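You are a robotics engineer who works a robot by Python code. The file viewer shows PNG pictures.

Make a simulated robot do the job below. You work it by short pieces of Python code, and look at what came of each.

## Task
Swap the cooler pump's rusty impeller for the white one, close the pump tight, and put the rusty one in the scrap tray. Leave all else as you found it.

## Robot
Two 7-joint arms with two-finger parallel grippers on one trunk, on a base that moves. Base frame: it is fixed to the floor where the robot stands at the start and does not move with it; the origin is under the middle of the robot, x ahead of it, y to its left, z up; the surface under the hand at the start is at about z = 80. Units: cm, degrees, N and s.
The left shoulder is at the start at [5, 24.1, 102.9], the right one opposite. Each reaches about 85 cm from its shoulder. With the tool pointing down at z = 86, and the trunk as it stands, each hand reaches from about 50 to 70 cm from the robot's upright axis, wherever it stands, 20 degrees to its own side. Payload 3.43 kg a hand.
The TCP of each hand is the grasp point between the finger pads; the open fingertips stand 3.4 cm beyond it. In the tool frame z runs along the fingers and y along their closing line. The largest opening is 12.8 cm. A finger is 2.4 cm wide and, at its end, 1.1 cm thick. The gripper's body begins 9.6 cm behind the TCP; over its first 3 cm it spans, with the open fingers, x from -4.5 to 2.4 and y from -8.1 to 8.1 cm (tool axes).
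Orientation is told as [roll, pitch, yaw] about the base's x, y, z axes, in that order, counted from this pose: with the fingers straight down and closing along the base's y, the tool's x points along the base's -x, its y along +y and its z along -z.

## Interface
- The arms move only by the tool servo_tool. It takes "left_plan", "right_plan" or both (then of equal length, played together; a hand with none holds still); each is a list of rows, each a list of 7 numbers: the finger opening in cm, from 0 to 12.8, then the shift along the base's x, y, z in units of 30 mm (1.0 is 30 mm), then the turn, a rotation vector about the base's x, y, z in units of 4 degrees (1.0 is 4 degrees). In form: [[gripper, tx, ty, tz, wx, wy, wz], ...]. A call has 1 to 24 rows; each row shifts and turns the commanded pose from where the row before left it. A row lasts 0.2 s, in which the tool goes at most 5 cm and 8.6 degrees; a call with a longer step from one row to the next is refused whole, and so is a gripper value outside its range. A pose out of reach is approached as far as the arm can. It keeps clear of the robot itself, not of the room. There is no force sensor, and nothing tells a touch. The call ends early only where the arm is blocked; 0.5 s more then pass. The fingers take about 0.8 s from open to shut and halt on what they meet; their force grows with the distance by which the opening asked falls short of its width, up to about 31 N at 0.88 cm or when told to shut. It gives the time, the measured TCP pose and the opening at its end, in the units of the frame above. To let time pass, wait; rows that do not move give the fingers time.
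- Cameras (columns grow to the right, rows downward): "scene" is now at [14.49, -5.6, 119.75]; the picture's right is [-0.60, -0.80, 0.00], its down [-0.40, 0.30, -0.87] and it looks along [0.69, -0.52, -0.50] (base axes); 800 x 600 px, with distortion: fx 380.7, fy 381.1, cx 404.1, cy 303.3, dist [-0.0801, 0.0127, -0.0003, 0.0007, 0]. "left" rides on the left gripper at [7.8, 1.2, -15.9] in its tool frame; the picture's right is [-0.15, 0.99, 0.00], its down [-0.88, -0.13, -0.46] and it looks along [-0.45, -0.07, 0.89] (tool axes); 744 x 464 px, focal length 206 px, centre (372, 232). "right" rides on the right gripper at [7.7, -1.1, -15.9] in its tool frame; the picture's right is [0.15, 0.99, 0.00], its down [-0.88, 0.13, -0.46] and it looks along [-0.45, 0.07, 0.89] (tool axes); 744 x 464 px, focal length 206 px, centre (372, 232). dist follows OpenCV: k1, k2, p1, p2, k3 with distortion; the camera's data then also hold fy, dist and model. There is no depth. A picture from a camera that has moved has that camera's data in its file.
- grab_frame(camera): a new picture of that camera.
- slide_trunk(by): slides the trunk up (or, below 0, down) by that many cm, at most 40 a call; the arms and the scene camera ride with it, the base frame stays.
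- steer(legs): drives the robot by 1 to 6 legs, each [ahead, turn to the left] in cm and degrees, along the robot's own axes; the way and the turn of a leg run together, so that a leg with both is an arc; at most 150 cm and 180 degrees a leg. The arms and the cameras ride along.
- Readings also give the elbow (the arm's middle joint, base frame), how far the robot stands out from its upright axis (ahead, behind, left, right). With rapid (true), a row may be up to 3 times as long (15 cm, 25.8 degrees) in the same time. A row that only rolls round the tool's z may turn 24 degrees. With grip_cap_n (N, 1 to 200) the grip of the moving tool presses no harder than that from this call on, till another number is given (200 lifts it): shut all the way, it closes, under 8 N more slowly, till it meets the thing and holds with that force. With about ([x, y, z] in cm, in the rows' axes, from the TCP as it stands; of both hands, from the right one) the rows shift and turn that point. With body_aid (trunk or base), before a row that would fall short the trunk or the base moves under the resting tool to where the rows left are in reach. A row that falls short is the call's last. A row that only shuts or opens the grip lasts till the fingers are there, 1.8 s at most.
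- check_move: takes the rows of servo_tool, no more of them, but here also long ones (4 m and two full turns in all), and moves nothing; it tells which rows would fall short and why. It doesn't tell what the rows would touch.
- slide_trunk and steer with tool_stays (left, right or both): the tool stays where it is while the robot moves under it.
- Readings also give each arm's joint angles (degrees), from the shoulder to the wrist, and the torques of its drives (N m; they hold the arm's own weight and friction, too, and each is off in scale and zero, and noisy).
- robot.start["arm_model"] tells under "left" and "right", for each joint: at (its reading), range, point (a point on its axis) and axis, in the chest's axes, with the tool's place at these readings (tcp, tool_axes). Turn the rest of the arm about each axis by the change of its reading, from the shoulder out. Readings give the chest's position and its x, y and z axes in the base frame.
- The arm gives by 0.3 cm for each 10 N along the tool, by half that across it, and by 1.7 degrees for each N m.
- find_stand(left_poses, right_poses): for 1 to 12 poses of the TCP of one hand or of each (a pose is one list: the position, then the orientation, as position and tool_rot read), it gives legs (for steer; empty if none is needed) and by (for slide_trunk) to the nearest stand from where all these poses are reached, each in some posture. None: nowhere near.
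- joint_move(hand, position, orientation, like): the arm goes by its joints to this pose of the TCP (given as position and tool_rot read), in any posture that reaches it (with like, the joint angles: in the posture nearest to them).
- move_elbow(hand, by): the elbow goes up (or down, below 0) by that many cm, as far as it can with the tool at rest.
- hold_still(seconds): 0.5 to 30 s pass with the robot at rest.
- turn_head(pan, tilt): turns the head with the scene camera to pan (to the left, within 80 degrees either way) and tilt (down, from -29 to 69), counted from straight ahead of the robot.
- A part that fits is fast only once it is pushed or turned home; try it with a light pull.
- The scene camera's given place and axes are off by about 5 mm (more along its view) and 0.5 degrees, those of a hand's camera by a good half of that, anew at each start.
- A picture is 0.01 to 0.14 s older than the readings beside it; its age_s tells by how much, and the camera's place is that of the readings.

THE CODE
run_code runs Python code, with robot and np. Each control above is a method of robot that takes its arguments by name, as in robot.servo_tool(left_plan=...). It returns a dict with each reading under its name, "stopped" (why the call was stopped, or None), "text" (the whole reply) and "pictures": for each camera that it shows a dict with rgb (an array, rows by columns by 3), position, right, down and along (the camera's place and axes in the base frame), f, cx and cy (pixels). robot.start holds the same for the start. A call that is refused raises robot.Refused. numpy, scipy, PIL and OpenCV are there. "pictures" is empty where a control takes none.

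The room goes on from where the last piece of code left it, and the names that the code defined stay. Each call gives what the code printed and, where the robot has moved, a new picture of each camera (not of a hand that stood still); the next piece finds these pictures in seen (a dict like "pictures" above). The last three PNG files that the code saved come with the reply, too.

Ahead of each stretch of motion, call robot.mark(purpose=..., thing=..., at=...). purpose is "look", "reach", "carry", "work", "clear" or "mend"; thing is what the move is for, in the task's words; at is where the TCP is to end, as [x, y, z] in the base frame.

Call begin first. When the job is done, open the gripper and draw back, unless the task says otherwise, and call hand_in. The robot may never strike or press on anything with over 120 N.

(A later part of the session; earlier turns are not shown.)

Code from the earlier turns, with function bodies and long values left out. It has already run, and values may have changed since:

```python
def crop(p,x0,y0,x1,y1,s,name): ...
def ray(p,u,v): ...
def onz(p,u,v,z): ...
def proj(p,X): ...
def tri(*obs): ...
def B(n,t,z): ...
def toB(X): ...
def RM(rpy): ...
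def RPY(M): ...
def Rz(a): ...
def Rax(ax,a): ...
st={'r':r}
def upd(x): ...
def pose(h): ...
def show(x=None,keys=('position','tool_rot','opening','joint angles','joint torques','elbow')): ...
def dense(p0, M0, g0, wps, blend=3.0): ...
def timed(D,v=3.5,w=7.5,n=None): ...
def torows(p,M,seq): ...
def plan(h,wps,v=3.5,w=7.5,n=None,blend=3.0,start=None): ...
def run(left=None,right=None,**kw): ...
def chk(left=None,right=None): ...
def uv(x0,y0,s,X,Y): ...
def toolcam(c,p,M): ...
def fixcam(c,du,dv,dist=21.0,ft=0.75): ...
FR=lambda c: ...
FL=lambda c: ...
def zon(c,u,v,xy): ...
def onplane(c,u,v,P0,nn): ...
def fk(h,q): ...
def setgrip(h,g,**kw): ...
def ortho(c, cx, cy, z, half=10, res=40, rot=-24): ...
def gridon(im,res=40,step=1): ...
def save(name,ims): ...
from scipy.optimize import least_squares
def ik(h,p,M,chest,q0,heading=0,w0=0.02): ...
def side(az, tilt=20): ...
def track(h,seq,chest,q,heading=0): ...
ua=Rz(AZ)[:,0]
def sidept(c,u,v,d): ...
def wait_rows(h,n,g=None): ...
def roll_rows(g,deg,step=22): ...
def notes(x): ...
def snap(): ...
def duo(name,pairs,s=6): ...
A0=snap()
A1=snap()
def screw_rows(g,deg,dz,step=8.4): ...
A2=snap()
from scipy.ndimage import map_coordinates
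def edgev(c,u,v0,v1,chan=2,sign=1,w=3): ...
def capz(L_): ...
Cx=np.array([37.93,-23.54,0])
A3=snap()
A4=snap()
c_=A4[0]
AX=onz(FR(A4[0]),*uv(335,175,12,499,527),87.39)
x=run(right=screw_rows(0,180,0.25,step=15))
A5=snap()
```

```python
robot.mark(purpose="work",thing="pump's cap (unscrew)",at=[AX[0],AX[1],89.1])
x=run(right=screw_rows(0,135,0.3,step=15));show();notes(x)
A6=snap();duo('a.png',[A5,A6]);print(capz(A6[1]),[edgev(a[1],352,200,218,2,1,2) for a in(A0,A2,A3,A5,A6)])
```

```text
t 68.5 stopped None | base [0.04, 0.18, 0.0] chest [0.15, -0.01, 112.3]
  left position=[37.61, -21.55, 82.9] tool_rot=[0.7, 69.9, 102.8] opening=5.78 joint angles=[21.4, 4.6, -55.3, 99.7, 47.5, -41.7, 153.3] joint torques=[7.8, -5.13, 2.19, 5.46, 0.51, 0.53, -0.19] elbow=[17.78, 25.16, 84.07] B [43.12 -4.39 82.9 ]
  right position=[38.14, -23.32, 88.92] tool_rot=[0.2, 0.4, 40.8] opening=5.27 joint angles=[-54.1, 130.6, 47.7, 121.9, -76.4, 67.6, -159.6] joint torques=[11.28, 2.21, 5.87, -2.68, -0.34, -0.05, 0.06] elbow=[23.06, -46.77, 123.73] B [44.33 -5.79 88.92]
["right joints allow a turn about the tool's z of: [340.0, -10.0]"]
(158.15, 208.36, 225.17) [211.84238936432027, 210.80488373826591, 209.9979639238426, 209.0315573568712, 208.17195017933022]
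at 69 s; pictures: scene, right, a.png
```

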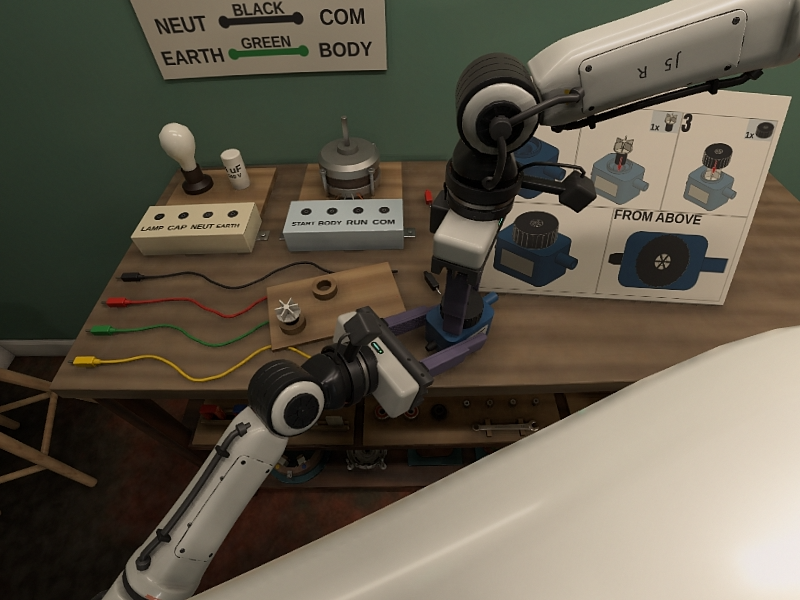

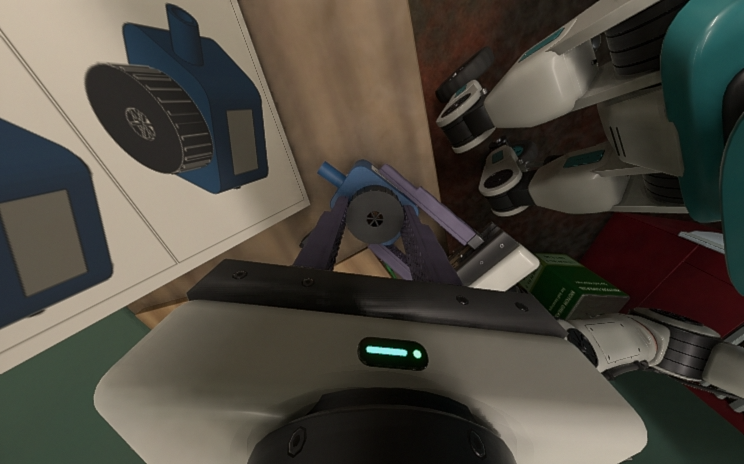

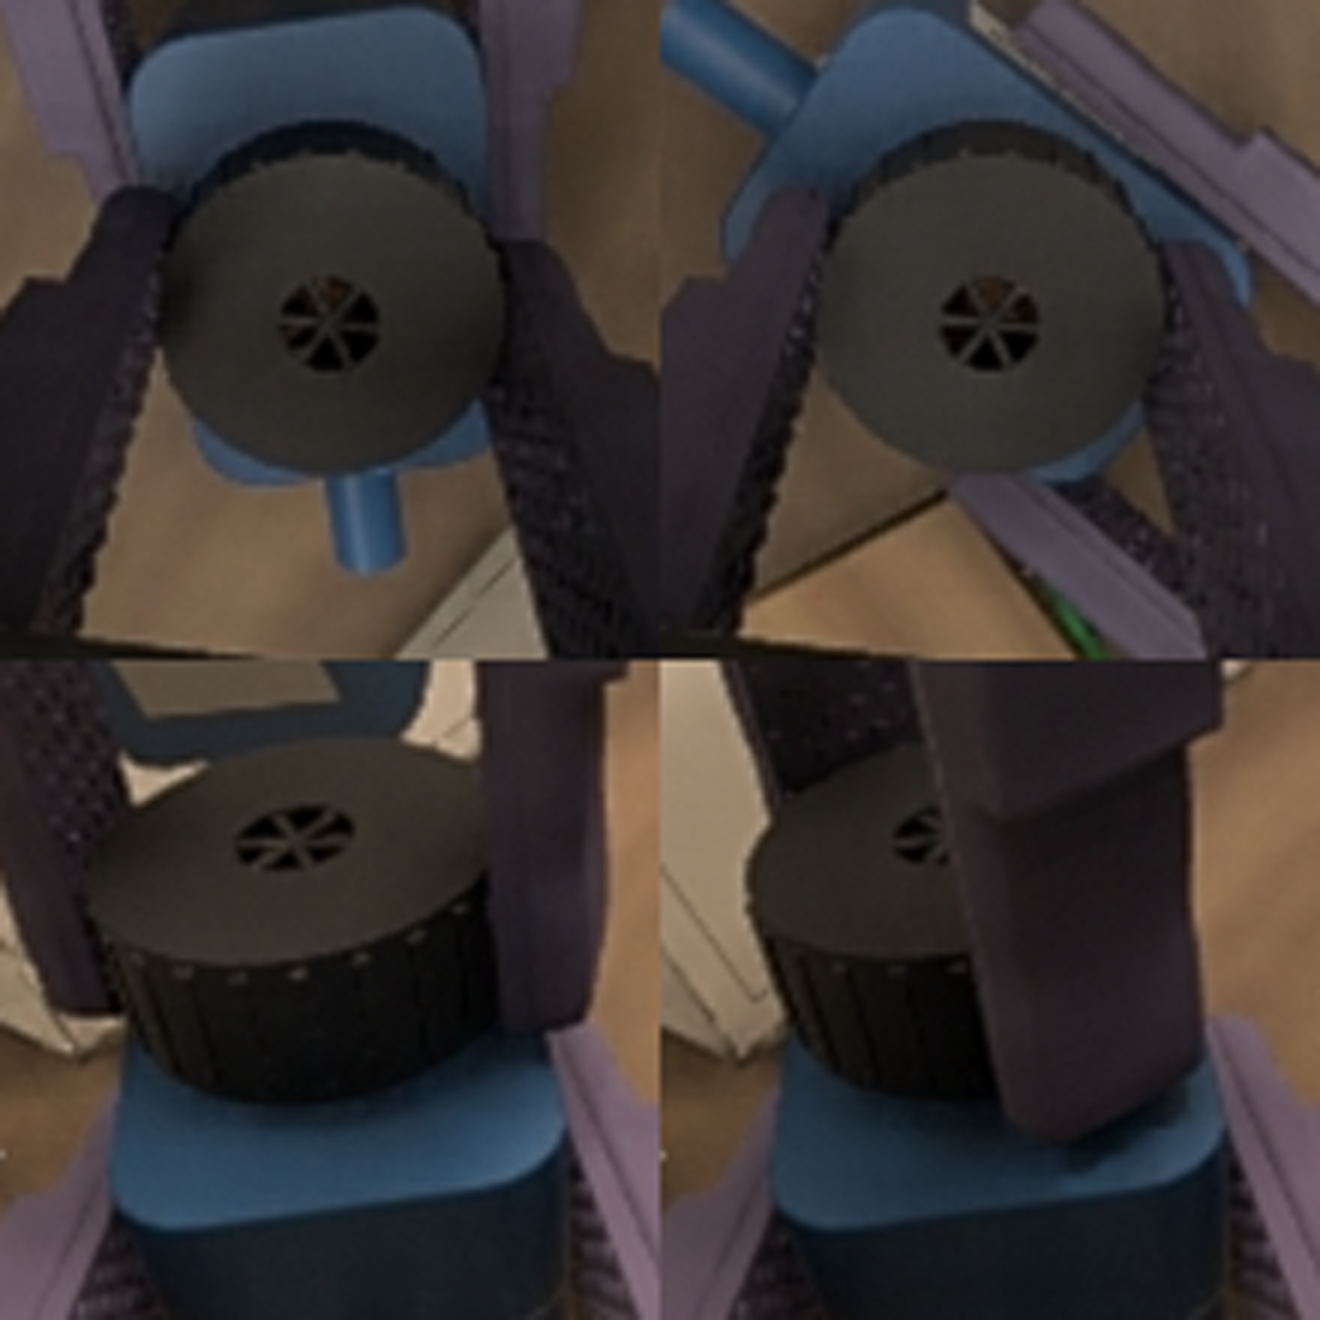

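```python
robot.mark(purpose="work",thing="pump's cap (wind back and unscrew)",at=[AX[0],AX[1],89.0])
setgrip('right',6.8)
rr=roll_rows(6.8,-315,23)
for r_ in rr: r_[3]=-0.35/3/len(rr)
run(right=rr);show()
A7=snap()
setgrip('right',0);show()
x=run(right=screw_rows(0,180,0.4,step=15));show();notes(x)
A8=snap();duo('a.png',[A7,A8]);print([edgev(a[1],352,198,218,2,1,2) for a in(A6,A7,A8)])
```

```text
t 73.0 stopped None | base [0.04, 0.18, 0.0] chest [0.13, -0.13, 112.44]
  left position=[37.57, -21.5, 82.72] tool_rot=[0.2, 69.8, 102.2] opening=5.78 joint angles=[21.3, 4.7, -55.5, 99.4, 47.7, -41.4, 152.9] joint torques=[9.52, -6.72, 4.01, 7.73, 0.6, 1.71, 0.01] elbow=[17.35, 25.09, 83.67] B [43.07 -4.36 82.72]
  right position=[38.06, -23.27, 88.91] tool_rot=[0.1, 0.0, 85.9] opening=6.79 joint angles=[-44.9, 138.0, 35.0, 122.3, -70.5, 57.3, 152.7] joint torques=[10.18, 2.92, 4.34, -1.89, 0.03, 0.15, 0.03] elbow=[22.98, -44.11, 128.08] B [44.23 -5.78 88.91]
t 74.2 stopped None | base [0.04, 0.18, 0.0] chest [0.13, -0.13, 112.44]
  left position=[37.76, -21.53, 82.68] tool_rot=[0.4, 69.9, 102.5] opening=5.78 joint angles=[21.3, 4.7, -55.5, 99.4, 47.6, -41.4, 153.0] joint torques=[8.58, -7.3, 3.42, 8.13, 0.82, 1.57, -0.05] elbow=[17.35, 25.09, 83.67] B [43.25 -4.31 82.68]
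  right position=[38.01, -23.28, 88.9] tool_rot=[0.2, 0.0, 86.1] opening=5.12 joint angles=[-45.0, 138.0, 35.0, 122.2, -70.3, 57.4, 152.4] joint torques=[9.94, 2.64, 4.11, -2.59, -0.23, -0.03, 0.08] elbow=[22.98, -44.11, 128.08] B [44.19 -5.81 88.9 ]
t 77.2 stopped None | base [0.04, 0.18, 0.0] chest [0.13, -0.13, 112.49]
  left position=[37.47, -21.62, 82.72] tool_rot=[0.1, 69.8, 102.2] opening=5.78 joint angles=[21.3, 4.7, -55.6, 99.4, 47.7, -41.3, 152.8] joint torques=[9.72, -6.67, 4.19, 7.68, 0.61, 1.66, 0.04] elbow=[17.35, 25.09, 83.67] B [43.02 -4.51 82.72]
  right position=[38.07, -23.3, 89.18] tool_rot=[0.2, 0.3, -93.8] opening=5.12 joint angles=[-53.0, 130.5, 46.6, 122.5, -76.6, 66.5, -25.0] joint torques=[10.15, 3.21, 4.78, -1.91, 0.08, 0.09, 0.14] elbow=[22.72, -46.87, 124.13] B [44.26 -5.8  89.18]
["right joints allow a turn about the tool's z of: [200.0, -150.0]"]
[208.17195017933028, 208.30271248871622, 207.72186149989722]
at 77 s; pictures: scene, right, a.png
```

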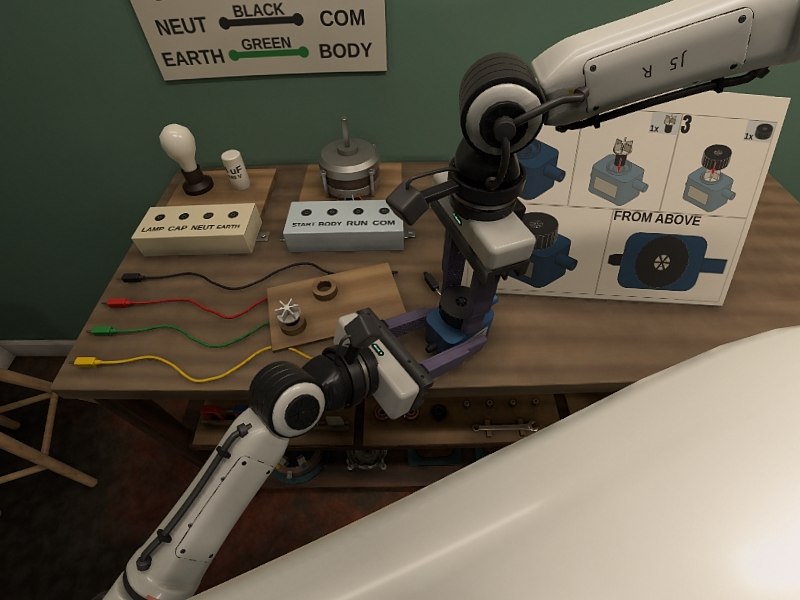

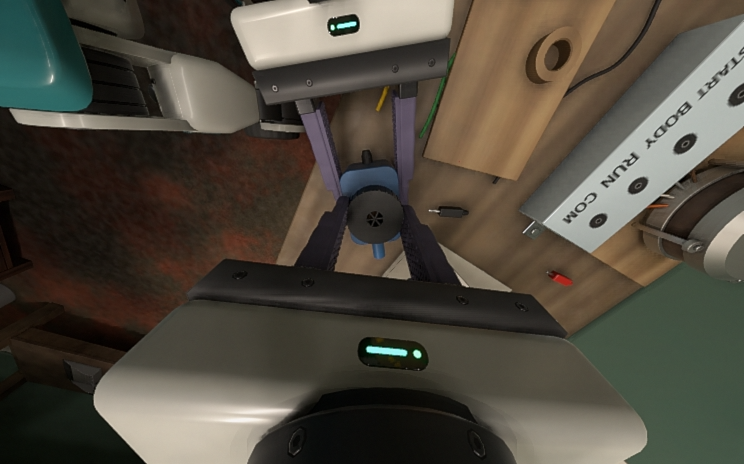

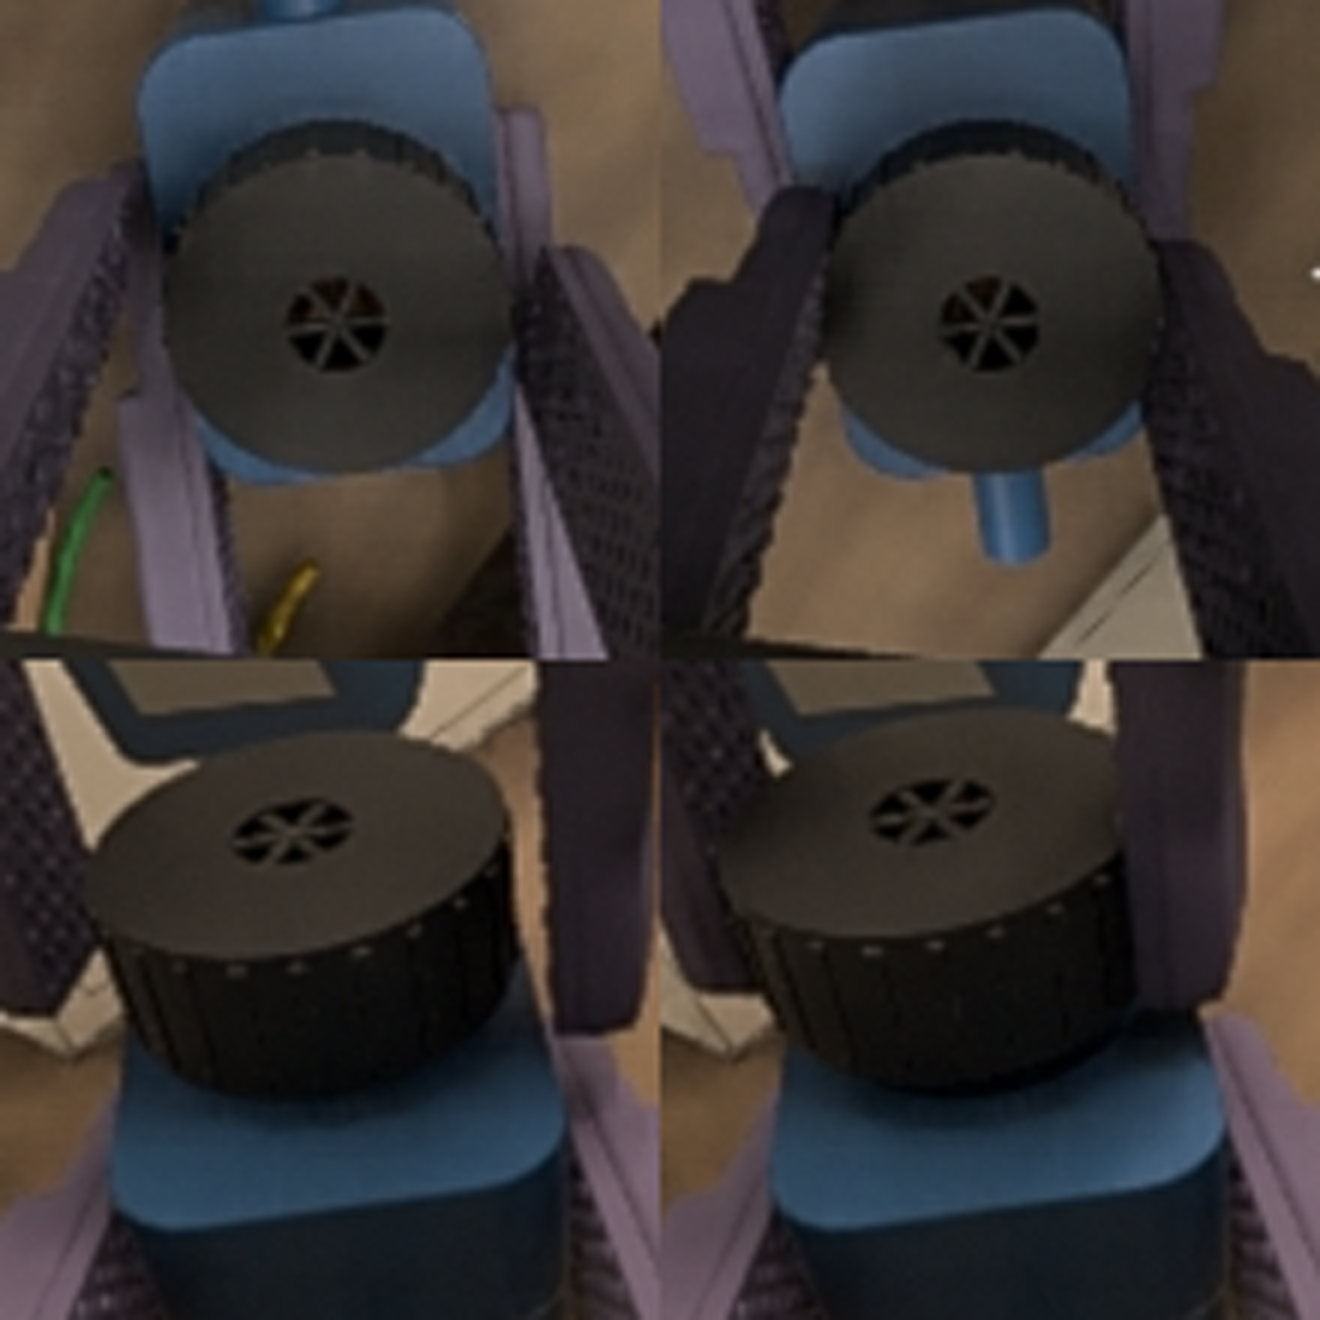

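```python
p,M=pose('right');CAPFREE=(p.copy(),M.copy())
robot.mark(purpose="carry",thing="pump's cap",at=list(p+[0,0,3.6]))
x=run(right=plan('right',[(p+[-0.15,0,3.6],None,None)],v=0.9));show()
A9=snap();crop(A9[1],300,90,440,250,7,'a.png')
```

```text
t 78.7 stopped None | base [0.04, 0.18, 0.0] chest [0.14, -0.13, 112.49]
  left position=[37.5, -21.61, 82.73] tool_rot=[0.1, 69.8, 102.2] opening=5.78 joint angles=[21.3, 4.7, -55.6, 99.4, 47.7, -41.3, 152.8] joint torques=[9.06, -6.72, 4.02, 7.78, 0.67, 1.7, -0.01] elbow=[17.56, 25.24, 84.03] B [43.05 -4.49 82.73]
  right position=[38.09, -23.08, 92.77] tool_rot=[0.1, 0.3, -93.9] opening=5.12 joint angles=[-48.2, 129.9, 48.4, 122.2, -71.4, 70.8, -26.5] joint torques=[9.54, 2.52, 4.59, -2.0, -0.04, 0.06, 0.02] elbow=[21.77, -46.96, 125.47] B [44.18 -5.59 92.77]
at 79 s; pictures: scene, right, a.png
```

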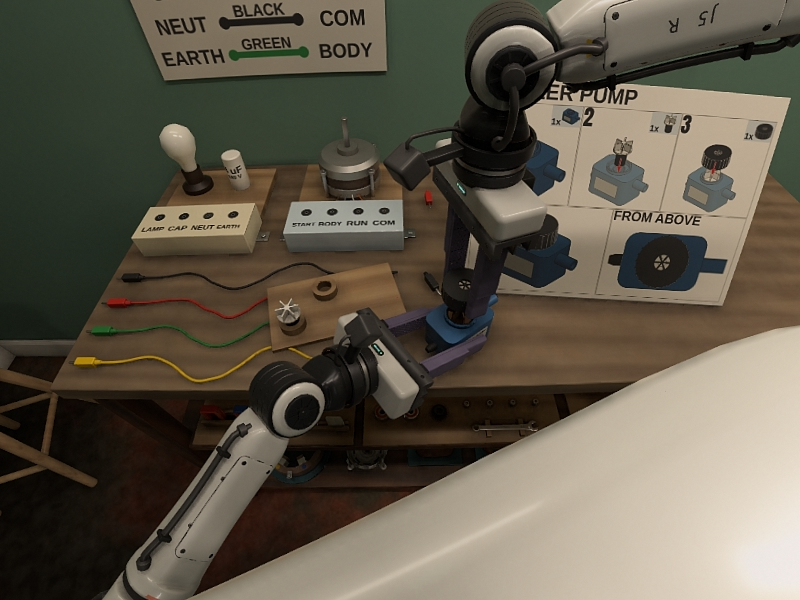

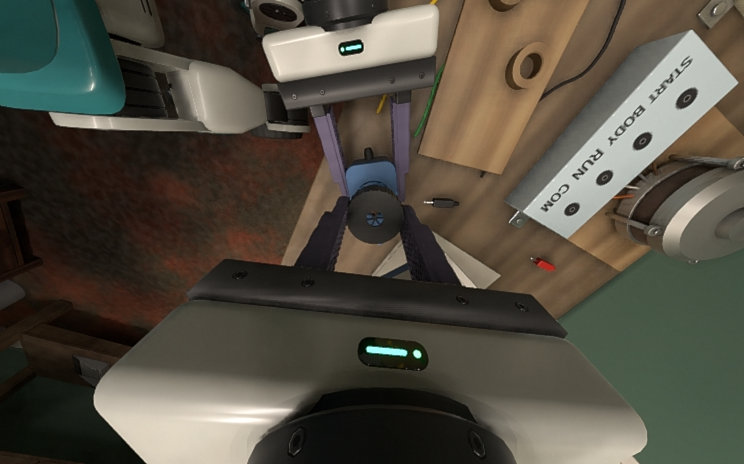

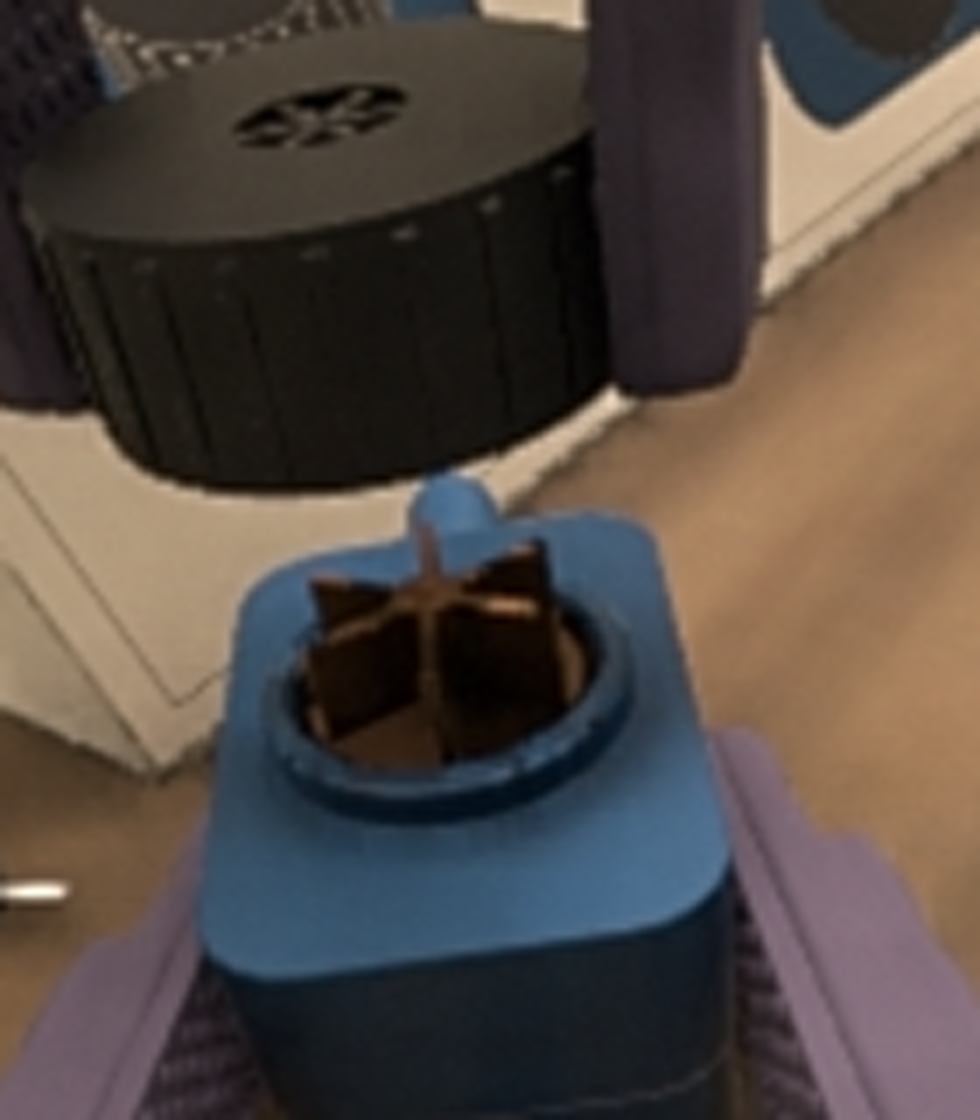

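```python
CP=B(43.5,-18.5,0);print(CP)
p,M=pose('right');M=RM([0,0,RPY(M)[2]])
rr=plan('right',[(CP+[0,0,92.5],M,None),(CP+[0,0,84.4],None,None)],v=2.6,blend=3);chk(right=rr)
q=p.copy();o=[]
for r_ in rr: q=q+np.array(r_[1:4])*3;o.append(q.copy())
print(np.array(o))
```

```text
[ 32.21 -34.59   0.  ]
every row is in reach
[[ 37.7  -23.84  92.75]
 [ 36.88 -25.46  92.71]
 [ 35.77 -27.62  92.66]
 [ 34.67 -29.78  92.61]
 [ 33.57 -31.95  92.56]
 [ 32.56 -33.92  91.75]
 [ 32.21 -34.59  89.5 ]
 [ 32.21 -34.59  87.07]
 [ 32.21 -34.59  85.25]
 [ 32.21 -34.59  84.4 ]]
at 79 s; pictures: scene
```

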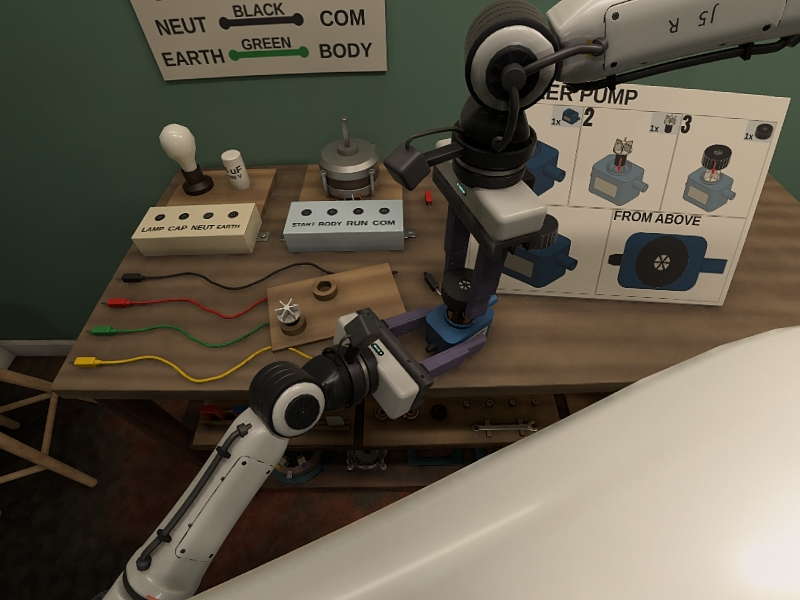

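```python
robot.mark(purpose="carry",thing="pump's cap",at=list(CP+[0,0,83.75]))
x=run(right=rr+[[0,0,0,-0.35/3,0,0,0],[0,0,0,-0.3/3,0,0,0]]);show();notes(x)
A10=snap();crop(A10[1],300,90,460,250,7,'a.png');crop(A10[0],300,110,460,270,6,'b.png')
```

```text
t 81.4 stopped None | base [0.04, 0.18, 0.0] chest [0.2, 0.04, 112.56]
  left position=[37.49, -21.62, 82.73] tool_rot=[0.1, 69.8, 102.2] opening=5.78 joint angles=[21.3, 4.8, -55.6, 99.3, 47.8, -41.2, 152.7] joint torques=[9.33, -6.49, 4.12, 7.69, 0.63, 1.72, -0.01] elbow=[17.56, 25.24, 84.03] B [43.04 -4.5  82.73]
  right position=[32.09, -34.81, 83.82] tool_rot=[-0.1, -0.2, -94.0] opening=5.12 joint angles=[-47.6, 99.7, 33.2, 130.2, -94.7, 74.6, -38.8] joint torques=[6.18, 5.05, 4.72, 0.18, -0.03, 0.03, 0.06] elbow=[10.77, -54.53, 115.33] B [ 43.47 -18.75  83.82]
["right joints allow a turn about the tool's z of: [210.0, -130.0]"]
at 81 s; pictures: scene, right, a.png, b.png
```

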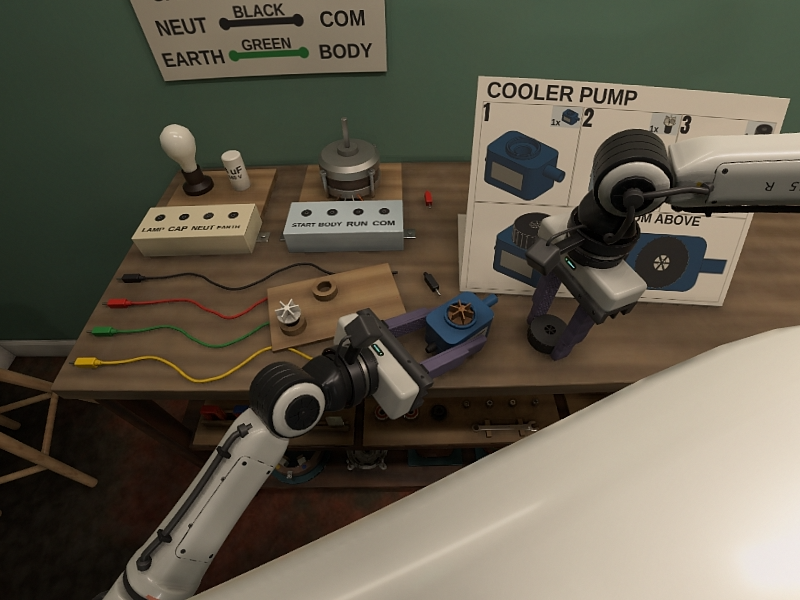

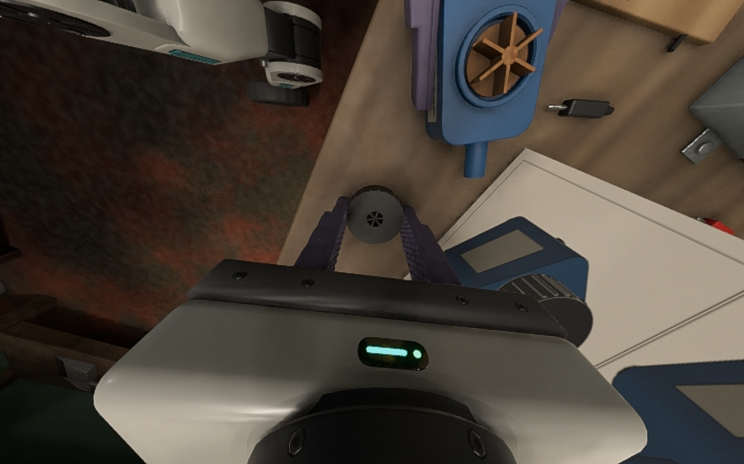

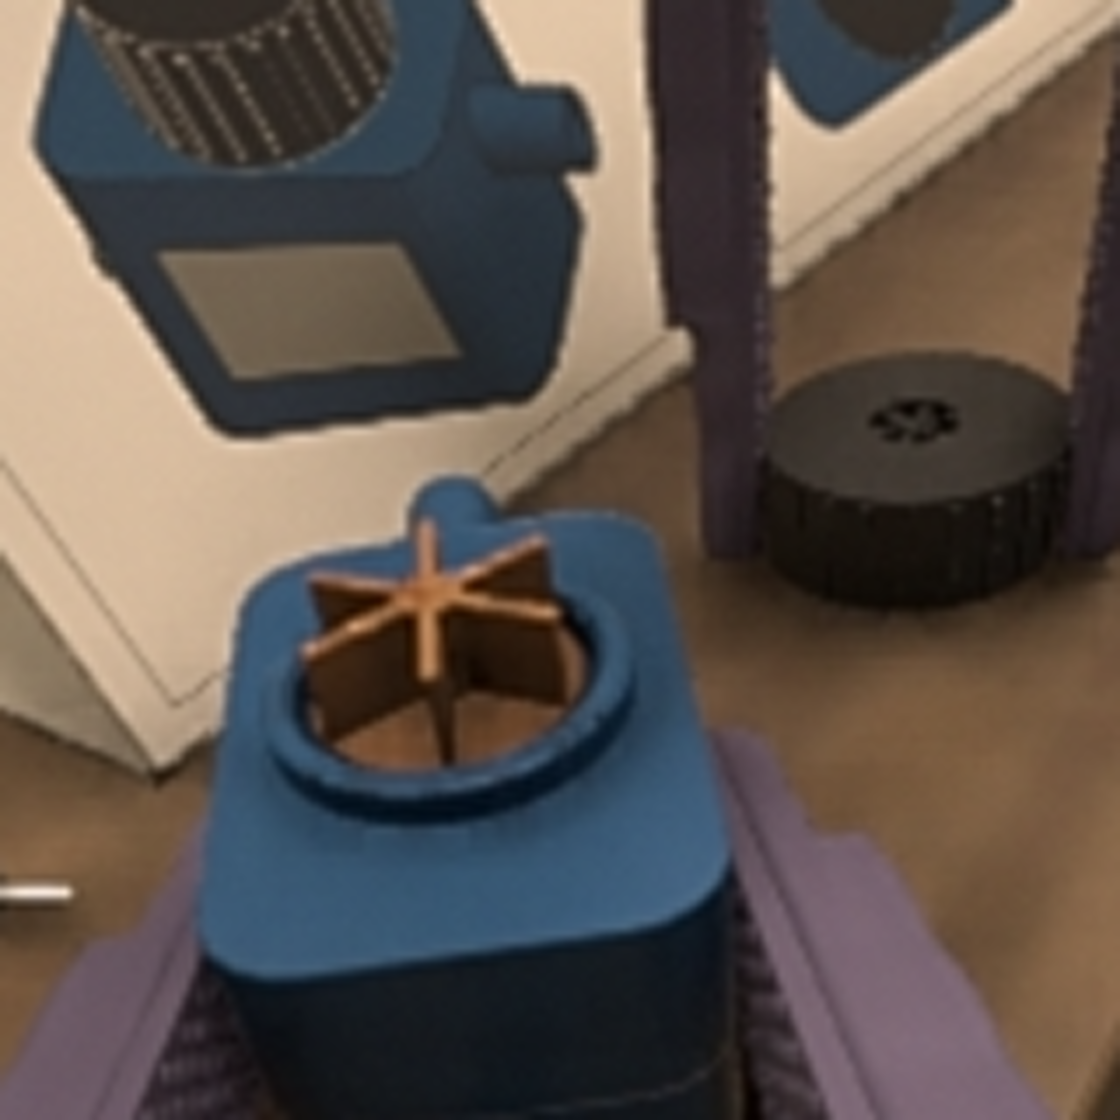

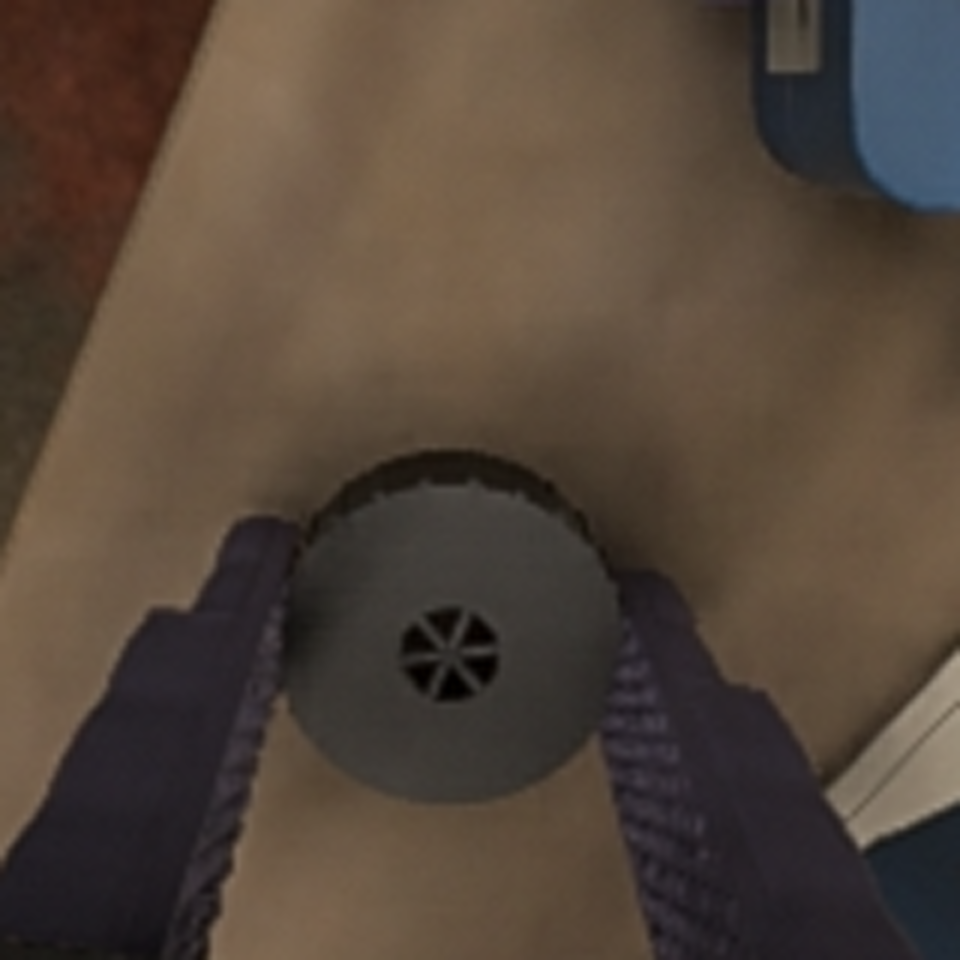

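```python
CAPDOWN=pose('right')
S15=seen['scene']
crop(A10[0],440,0,560,120,9,'a.png');crop(A10[1],330,150,400,215,15,'b.png');crop(S15,255,270,355,345,12,'c.png')
```

```text
at 81 s; pictures: a.png, b.png, c.png
```

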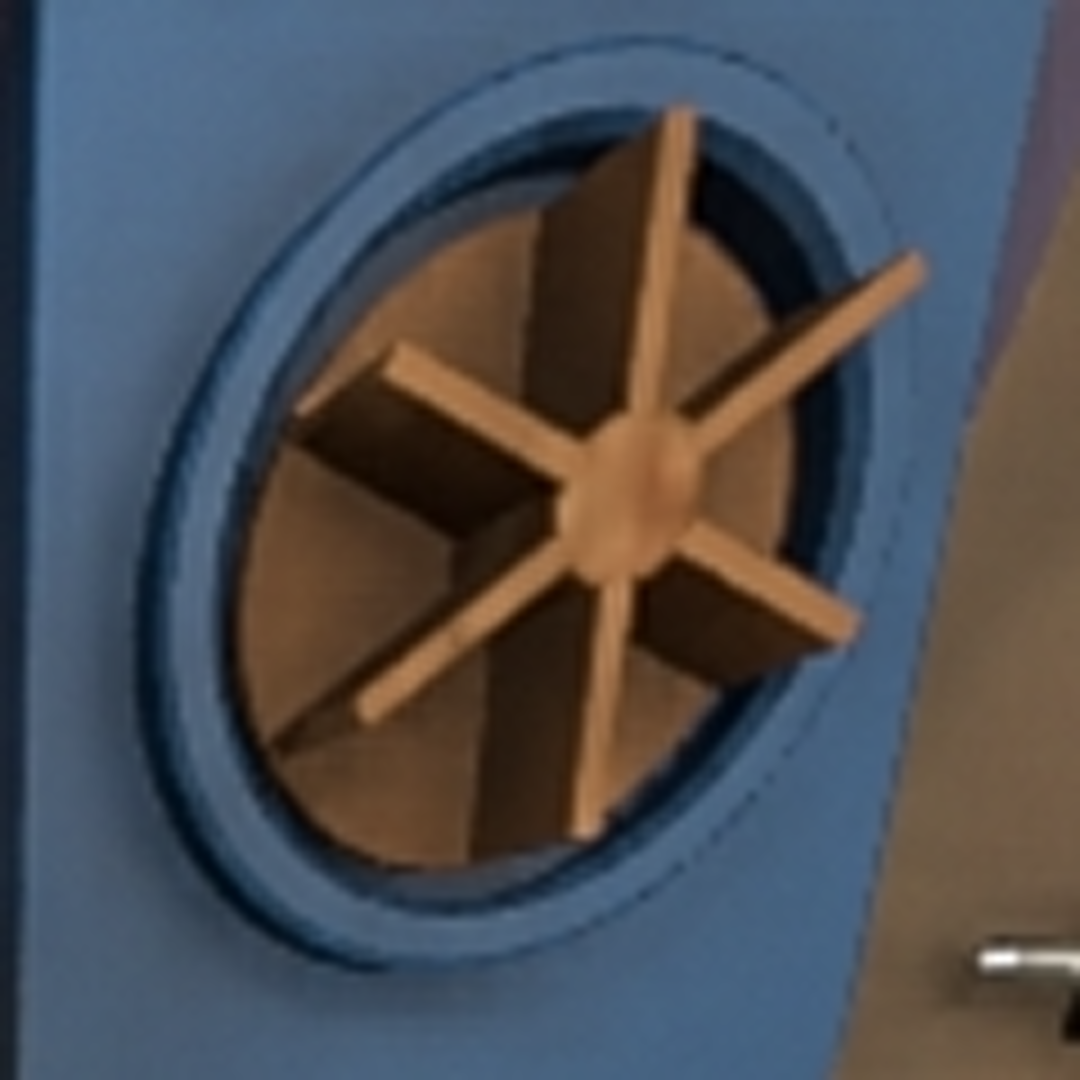

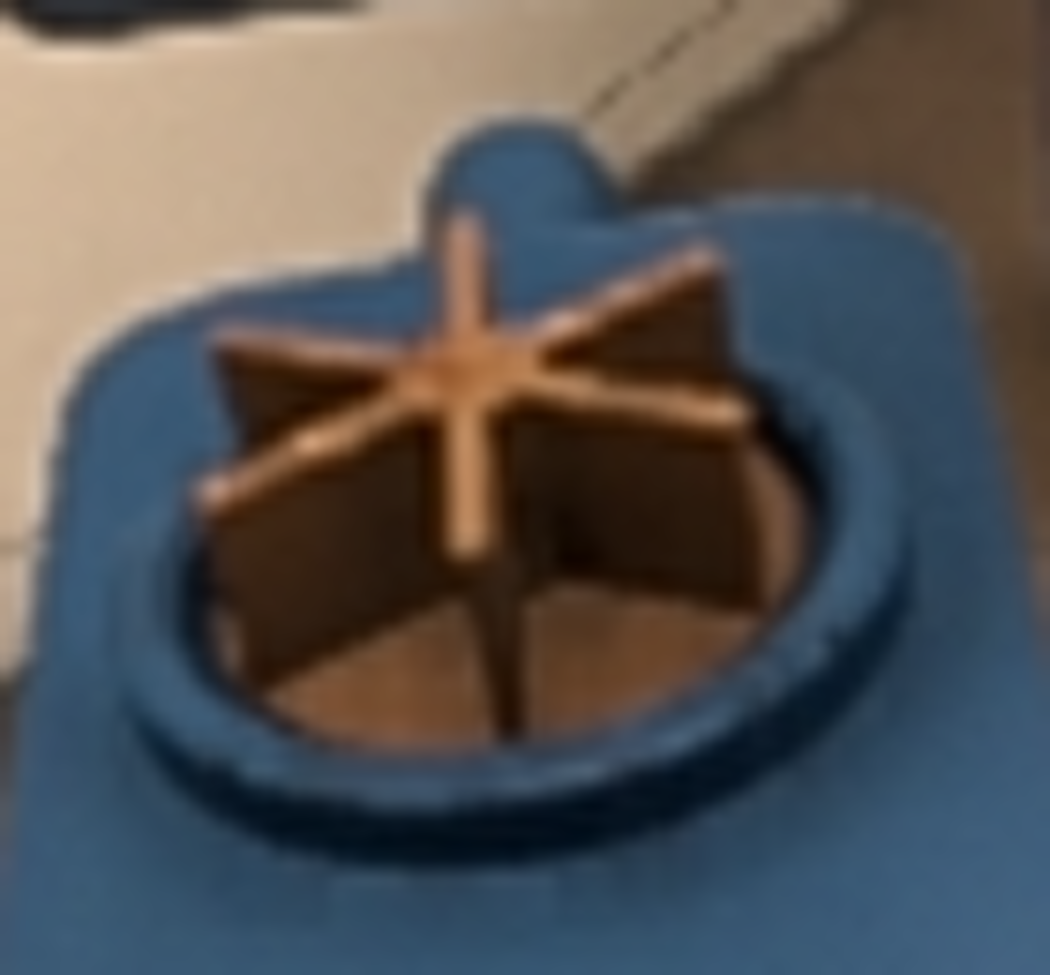

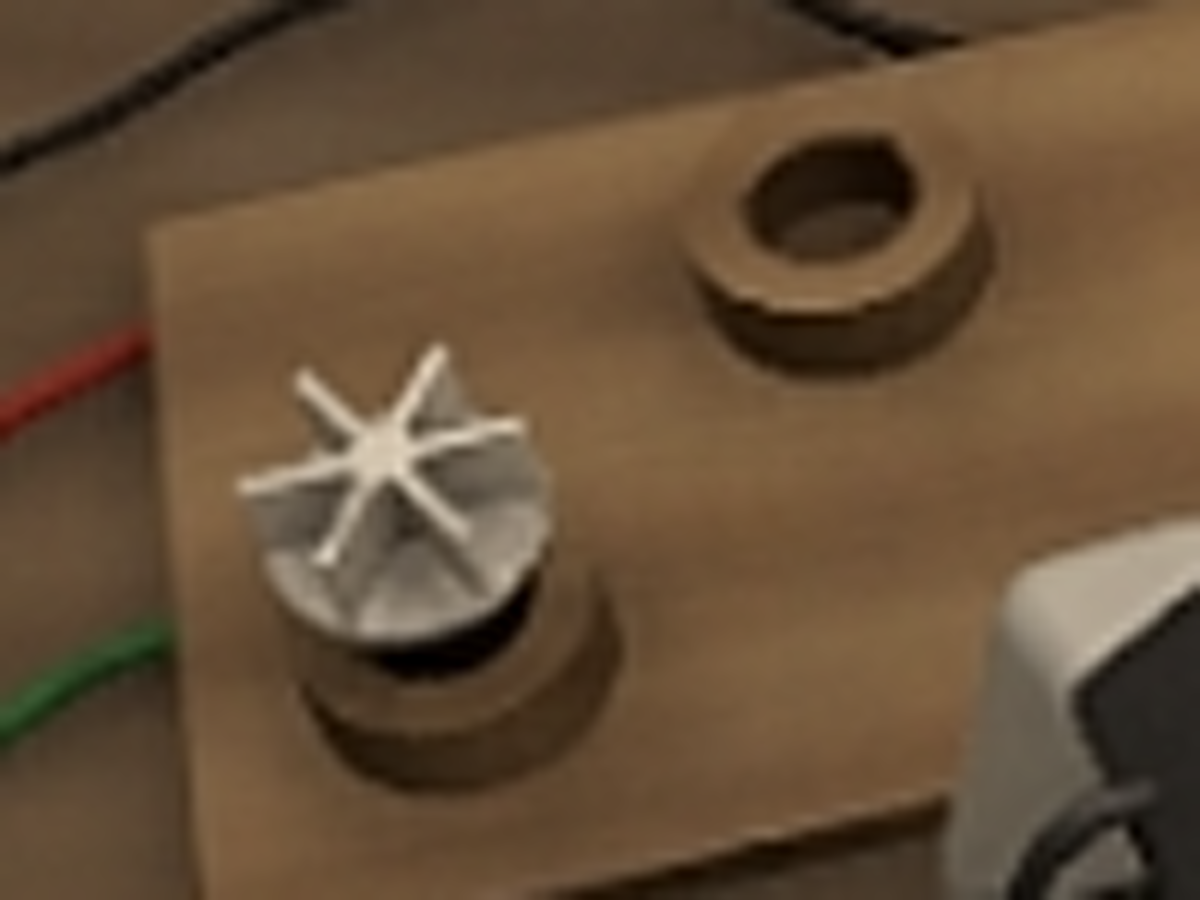

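```python
Rr,Ll=FR(A10[0]),FL(A10[1])
tipsR=[(682,107),(922,263),(853,632),(585,838),(365,713),(390,358)]
tipsL=[(468,560),(197,500),(213,338),(463,213),(717,253),(751,419)]
T=[]
for a_,b_ in zip(tipsR,tipsL):
    X,e=tri((Rr,*uv(440,0,9,*a_)),(Ll,*uv(330,150,15,*b_)));T.append(X);print(X,e)
T=np.array(T);c=T.mean(0);print('centre',c,'R',np.linalg.norm((T-c)[:,:2],axis=1),'ang',np.degrees(np.arctan2(*(T-c)[:,[1,0]].T)))
def circfit(obs,x0,fixz=None):
    # obs: list of (cam, [uv...]); horizontal circle
    def f(v):
        z=fixz if fixz is not None else v[3]
        return [np.linalg.norm(onz(c_,*q,z)[:2]-v[:2])-v[2] for c_,qs in obs for q in qs]
    s=least_squares(f,x0 if fixz is None else x0[:3]);return s.x,np.abs(s.fun).max()
inR=[uv(440,0,9,*q) for q in((620,108),(873,400),(760,730),(450,912),(220,620),(350,280),(800,190),(290,840))]
inL=[uv(330,150,15,*q) for q in((185,600),(300,740),(480,750),(700,670),(828,510),(790,400))]
print('neck inner',circfit([(Rr,inR),(Ll,inL)],[38,-23.4,1.7,85.2]))
outR=[uv(440,0,9,*q) for q in((640,40),(915,380),(790,770),(440,965),(168,620),(320,235))]
outL=[uv(330,150,15,*q) for q in((122,620),(250,775),(480,808),(740,720),(905,510),(850,390))]
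print('neck outer',circfit([(Rr,outR),(Ll,outL)],[38,-23.4,2.1,85.2]))
crop(A8[0],510,20,600,110,10,'a.png');crop(A1[0],150,150,240,280,8,'b.png')
```

```text
[ 37.72 -22.07  86.28] [0.06, 0.06]
[ 39.25 -22.58  86.31] [0.08, 0.08]
[ 39.58 -24.15  86.29] [0.07, 0.07]
[ 38.35 -25.25  86.36] [0.06, 0.06]
[ 36.83 -24.75  86.35] [0.05, 0.05]
[ 36.46 -23.19  86.33] [0.03, 0.03]
centre [ 38.03 -23.67  86.32] R [1.63 1.63 1.62 1.62 1.62 1.64] ang [ 101.06   41.69  -17.39  -78.64 -137.92  163.18]
neck inner (array([ 38.03, -23.66,   1.88,  85.34]), np.float64(0.10766557651616049))
neck outer (array([ 38.02, -23.66,   2.21,  85.26]), np.float64(0.052352889645483014))
at 81 s; pictures: a.png, b.png
```

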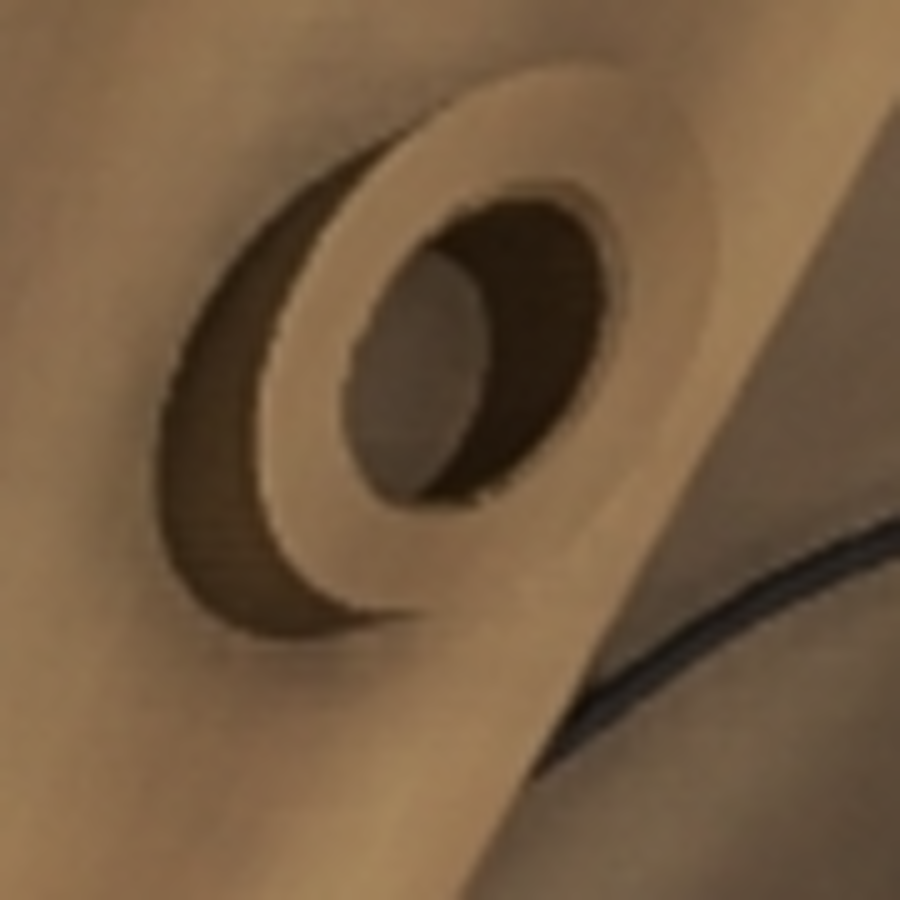

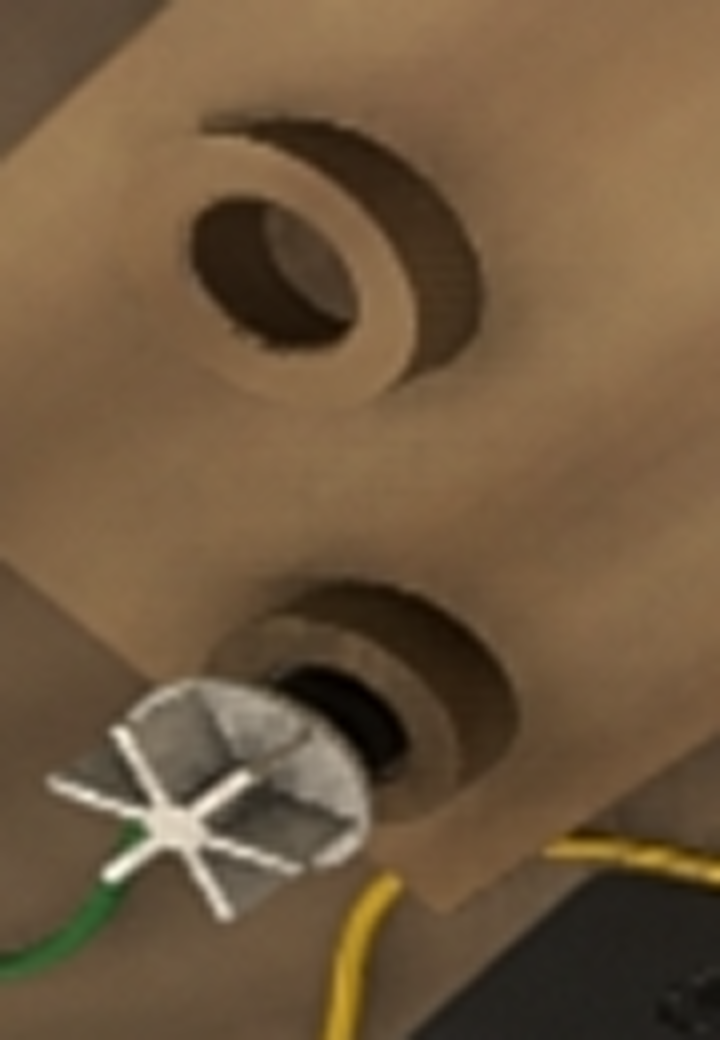

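```python
IMP=c.copy()
p,M=pose('right')
robot.mark(purpose="clear",thing="pump's cap",at=list(p+[0,0,12]))
setgrip('right',6.6)
x=run(right=plan('right',[(p+[0,0,4],None,6.6),(p+[0,0,12],None,5.0)],v=3.0));show()
ch=np.array(st['r']['chest position']);qs=np.array(st['r']['right_joint angles'])
P_=np.array([IMP[0],IMP[1]-1,96.5])
qe,e,m,_=ik('right',P_,RM([0,0,-78.3]),ch,np.array([95,58,-80,120,-80,100,-40.]));print(qe.round(0),m)
for s in np.linspace(0,1,7):
    a,b,pts=fk('right',qs+(qe-qs)*s);print('  ',toB(a+ch),RPY(b).round(0),'elbow',pts[3]+ch)
A11=snap()
```

```text
t 83.8 stopped None | base [0.04, 0.18, 0.0] chest [0.21, 0.04, 112.56]
  left position=[37.5, -21.61, 82.72] tool_rot=[0.1, 69.8, 102.2] opening=5.78 joint angles=[21.3, 4.8, -55.6, 99.3, 47.8, -41.2, 152.7] joint torques=[9.07, -7.06, 4.13, 7.8, 0.66, 1.7, -0.02] elbow=[17.56, 25.24, 84.03] B [43.05 -4.49 82.72]
  right position=[32.03, -34.92, 95.79] tool_rot=[0.0, -0.1, -94.1] opening=5.06 joint angles=[-30.2, 98.7, 41.8, 129.3, -77.2, 93.7, -41.1] joint torques=[5.19, 7.39, 4.65, -1.84, 0.01, -0.05, 0.07] elbow=[9.75, -54.7, 117.3] B [ 43.46 -18.87  95.79]
[ 95.  60. -80. 121. -81. 100. -40.] 14.559718778317745
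   [ 43.57 -18.7   95.89] [  0.   0. -94.] elbow [  9.52 -54.52 117.  ]
   [ 43.79 -19.95  95.18] [  -0.    4. -100.] elbow [  7.36 -55.03 114.13]
   [ 43.74 -18.6   94.14] [  -1.   10. -101.] elbow [  7.63 -54.99 110.68]
   [ 43.66 -15.33  93.57] [ -2.  14. -98.] elbow [ 10.28 -54.39 108.06]
   [ 43.58 -11.43  93.84] [ -2.  14. -91.] elbow [ 14.54 -53.27 107.49]
   [43.75 -8.31 94.84] [ -1.  10. -84.] elbow [ 19.11 -51.7  109.6 ]
   [44.78 -7.06 96.5 ] [ -0.   0. -78.] elbow [ 22.55 -49.79 114.34]
at 84 s; pictures: scene, right
```

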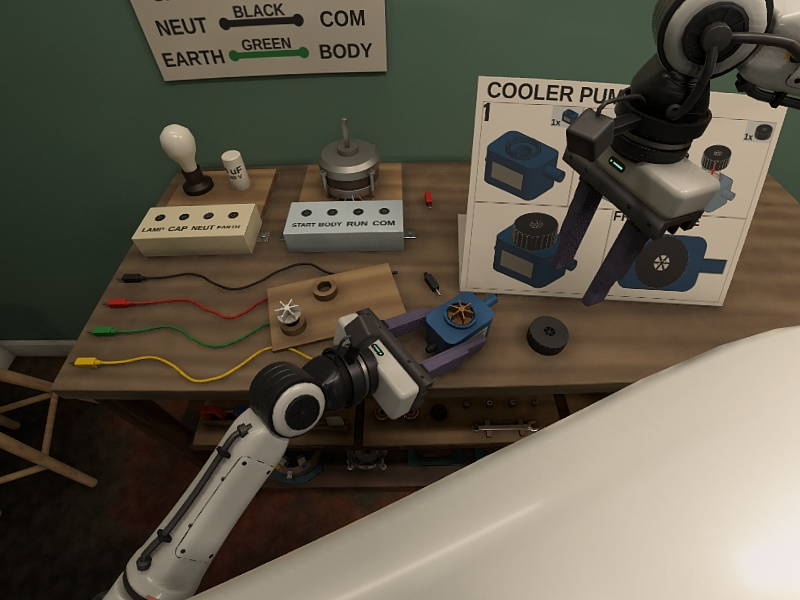

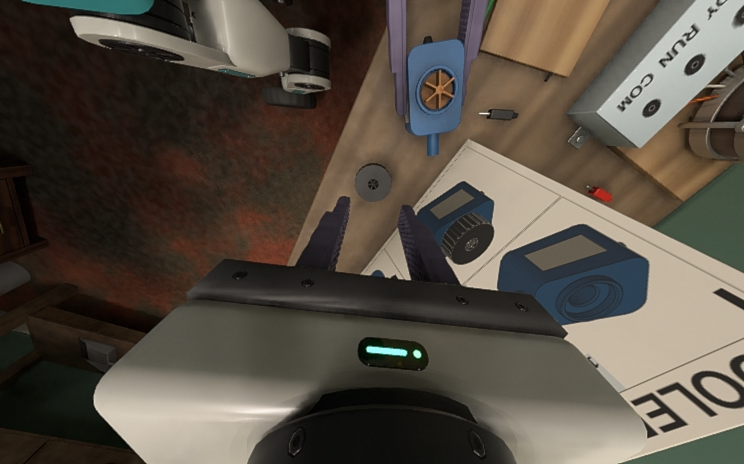

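```python
robot.mark(purpose="reach",thing="rusty impeller",at=list(P_))
try:
    x=upd(robot.joint_move(hand='right',position=list(map(float,P_)),orientation=[0,0,-78.3],like=list(map(float,qe))));show();notes(x)
except robot.Refused as ex: print(ex)
```

```text
t 88.3 stopped None | base [0.04, 0.18, 0.0] chest [0.19, -0.03, 112.04]
  left position=[37.5, -21.6, 82.73] tool_rot=[0.0, 69.8, 102.2] opening=5.78 joint angles=[21.2, 4.4, -55.0, 99.9, 47.3, -42.2, 153.0] joint torques=[9.1, -7.06, 3.91, 7.4, 0.54, 1.65, 0.02] elbow=[17.62, 24.9, 83.56] B [43.04 -4.48 82.73]
  right position=[38.04, -24.6, 96.5] tool_rot=[0.0, 0.0, -78.1] opening=5.06 joint angles=[93.3, 58.8, -77.7, 120.2, -80.8, 102.2, -39.4] joint torques=[9.21, -0.47, 5.1, -1.29, -0.08, 0.11, 0.06] elbow=[22.6, -49.51, 113.3] B [44.76 -7.   96.5 ]
[]
at 88 s; pictures: scene, right
```

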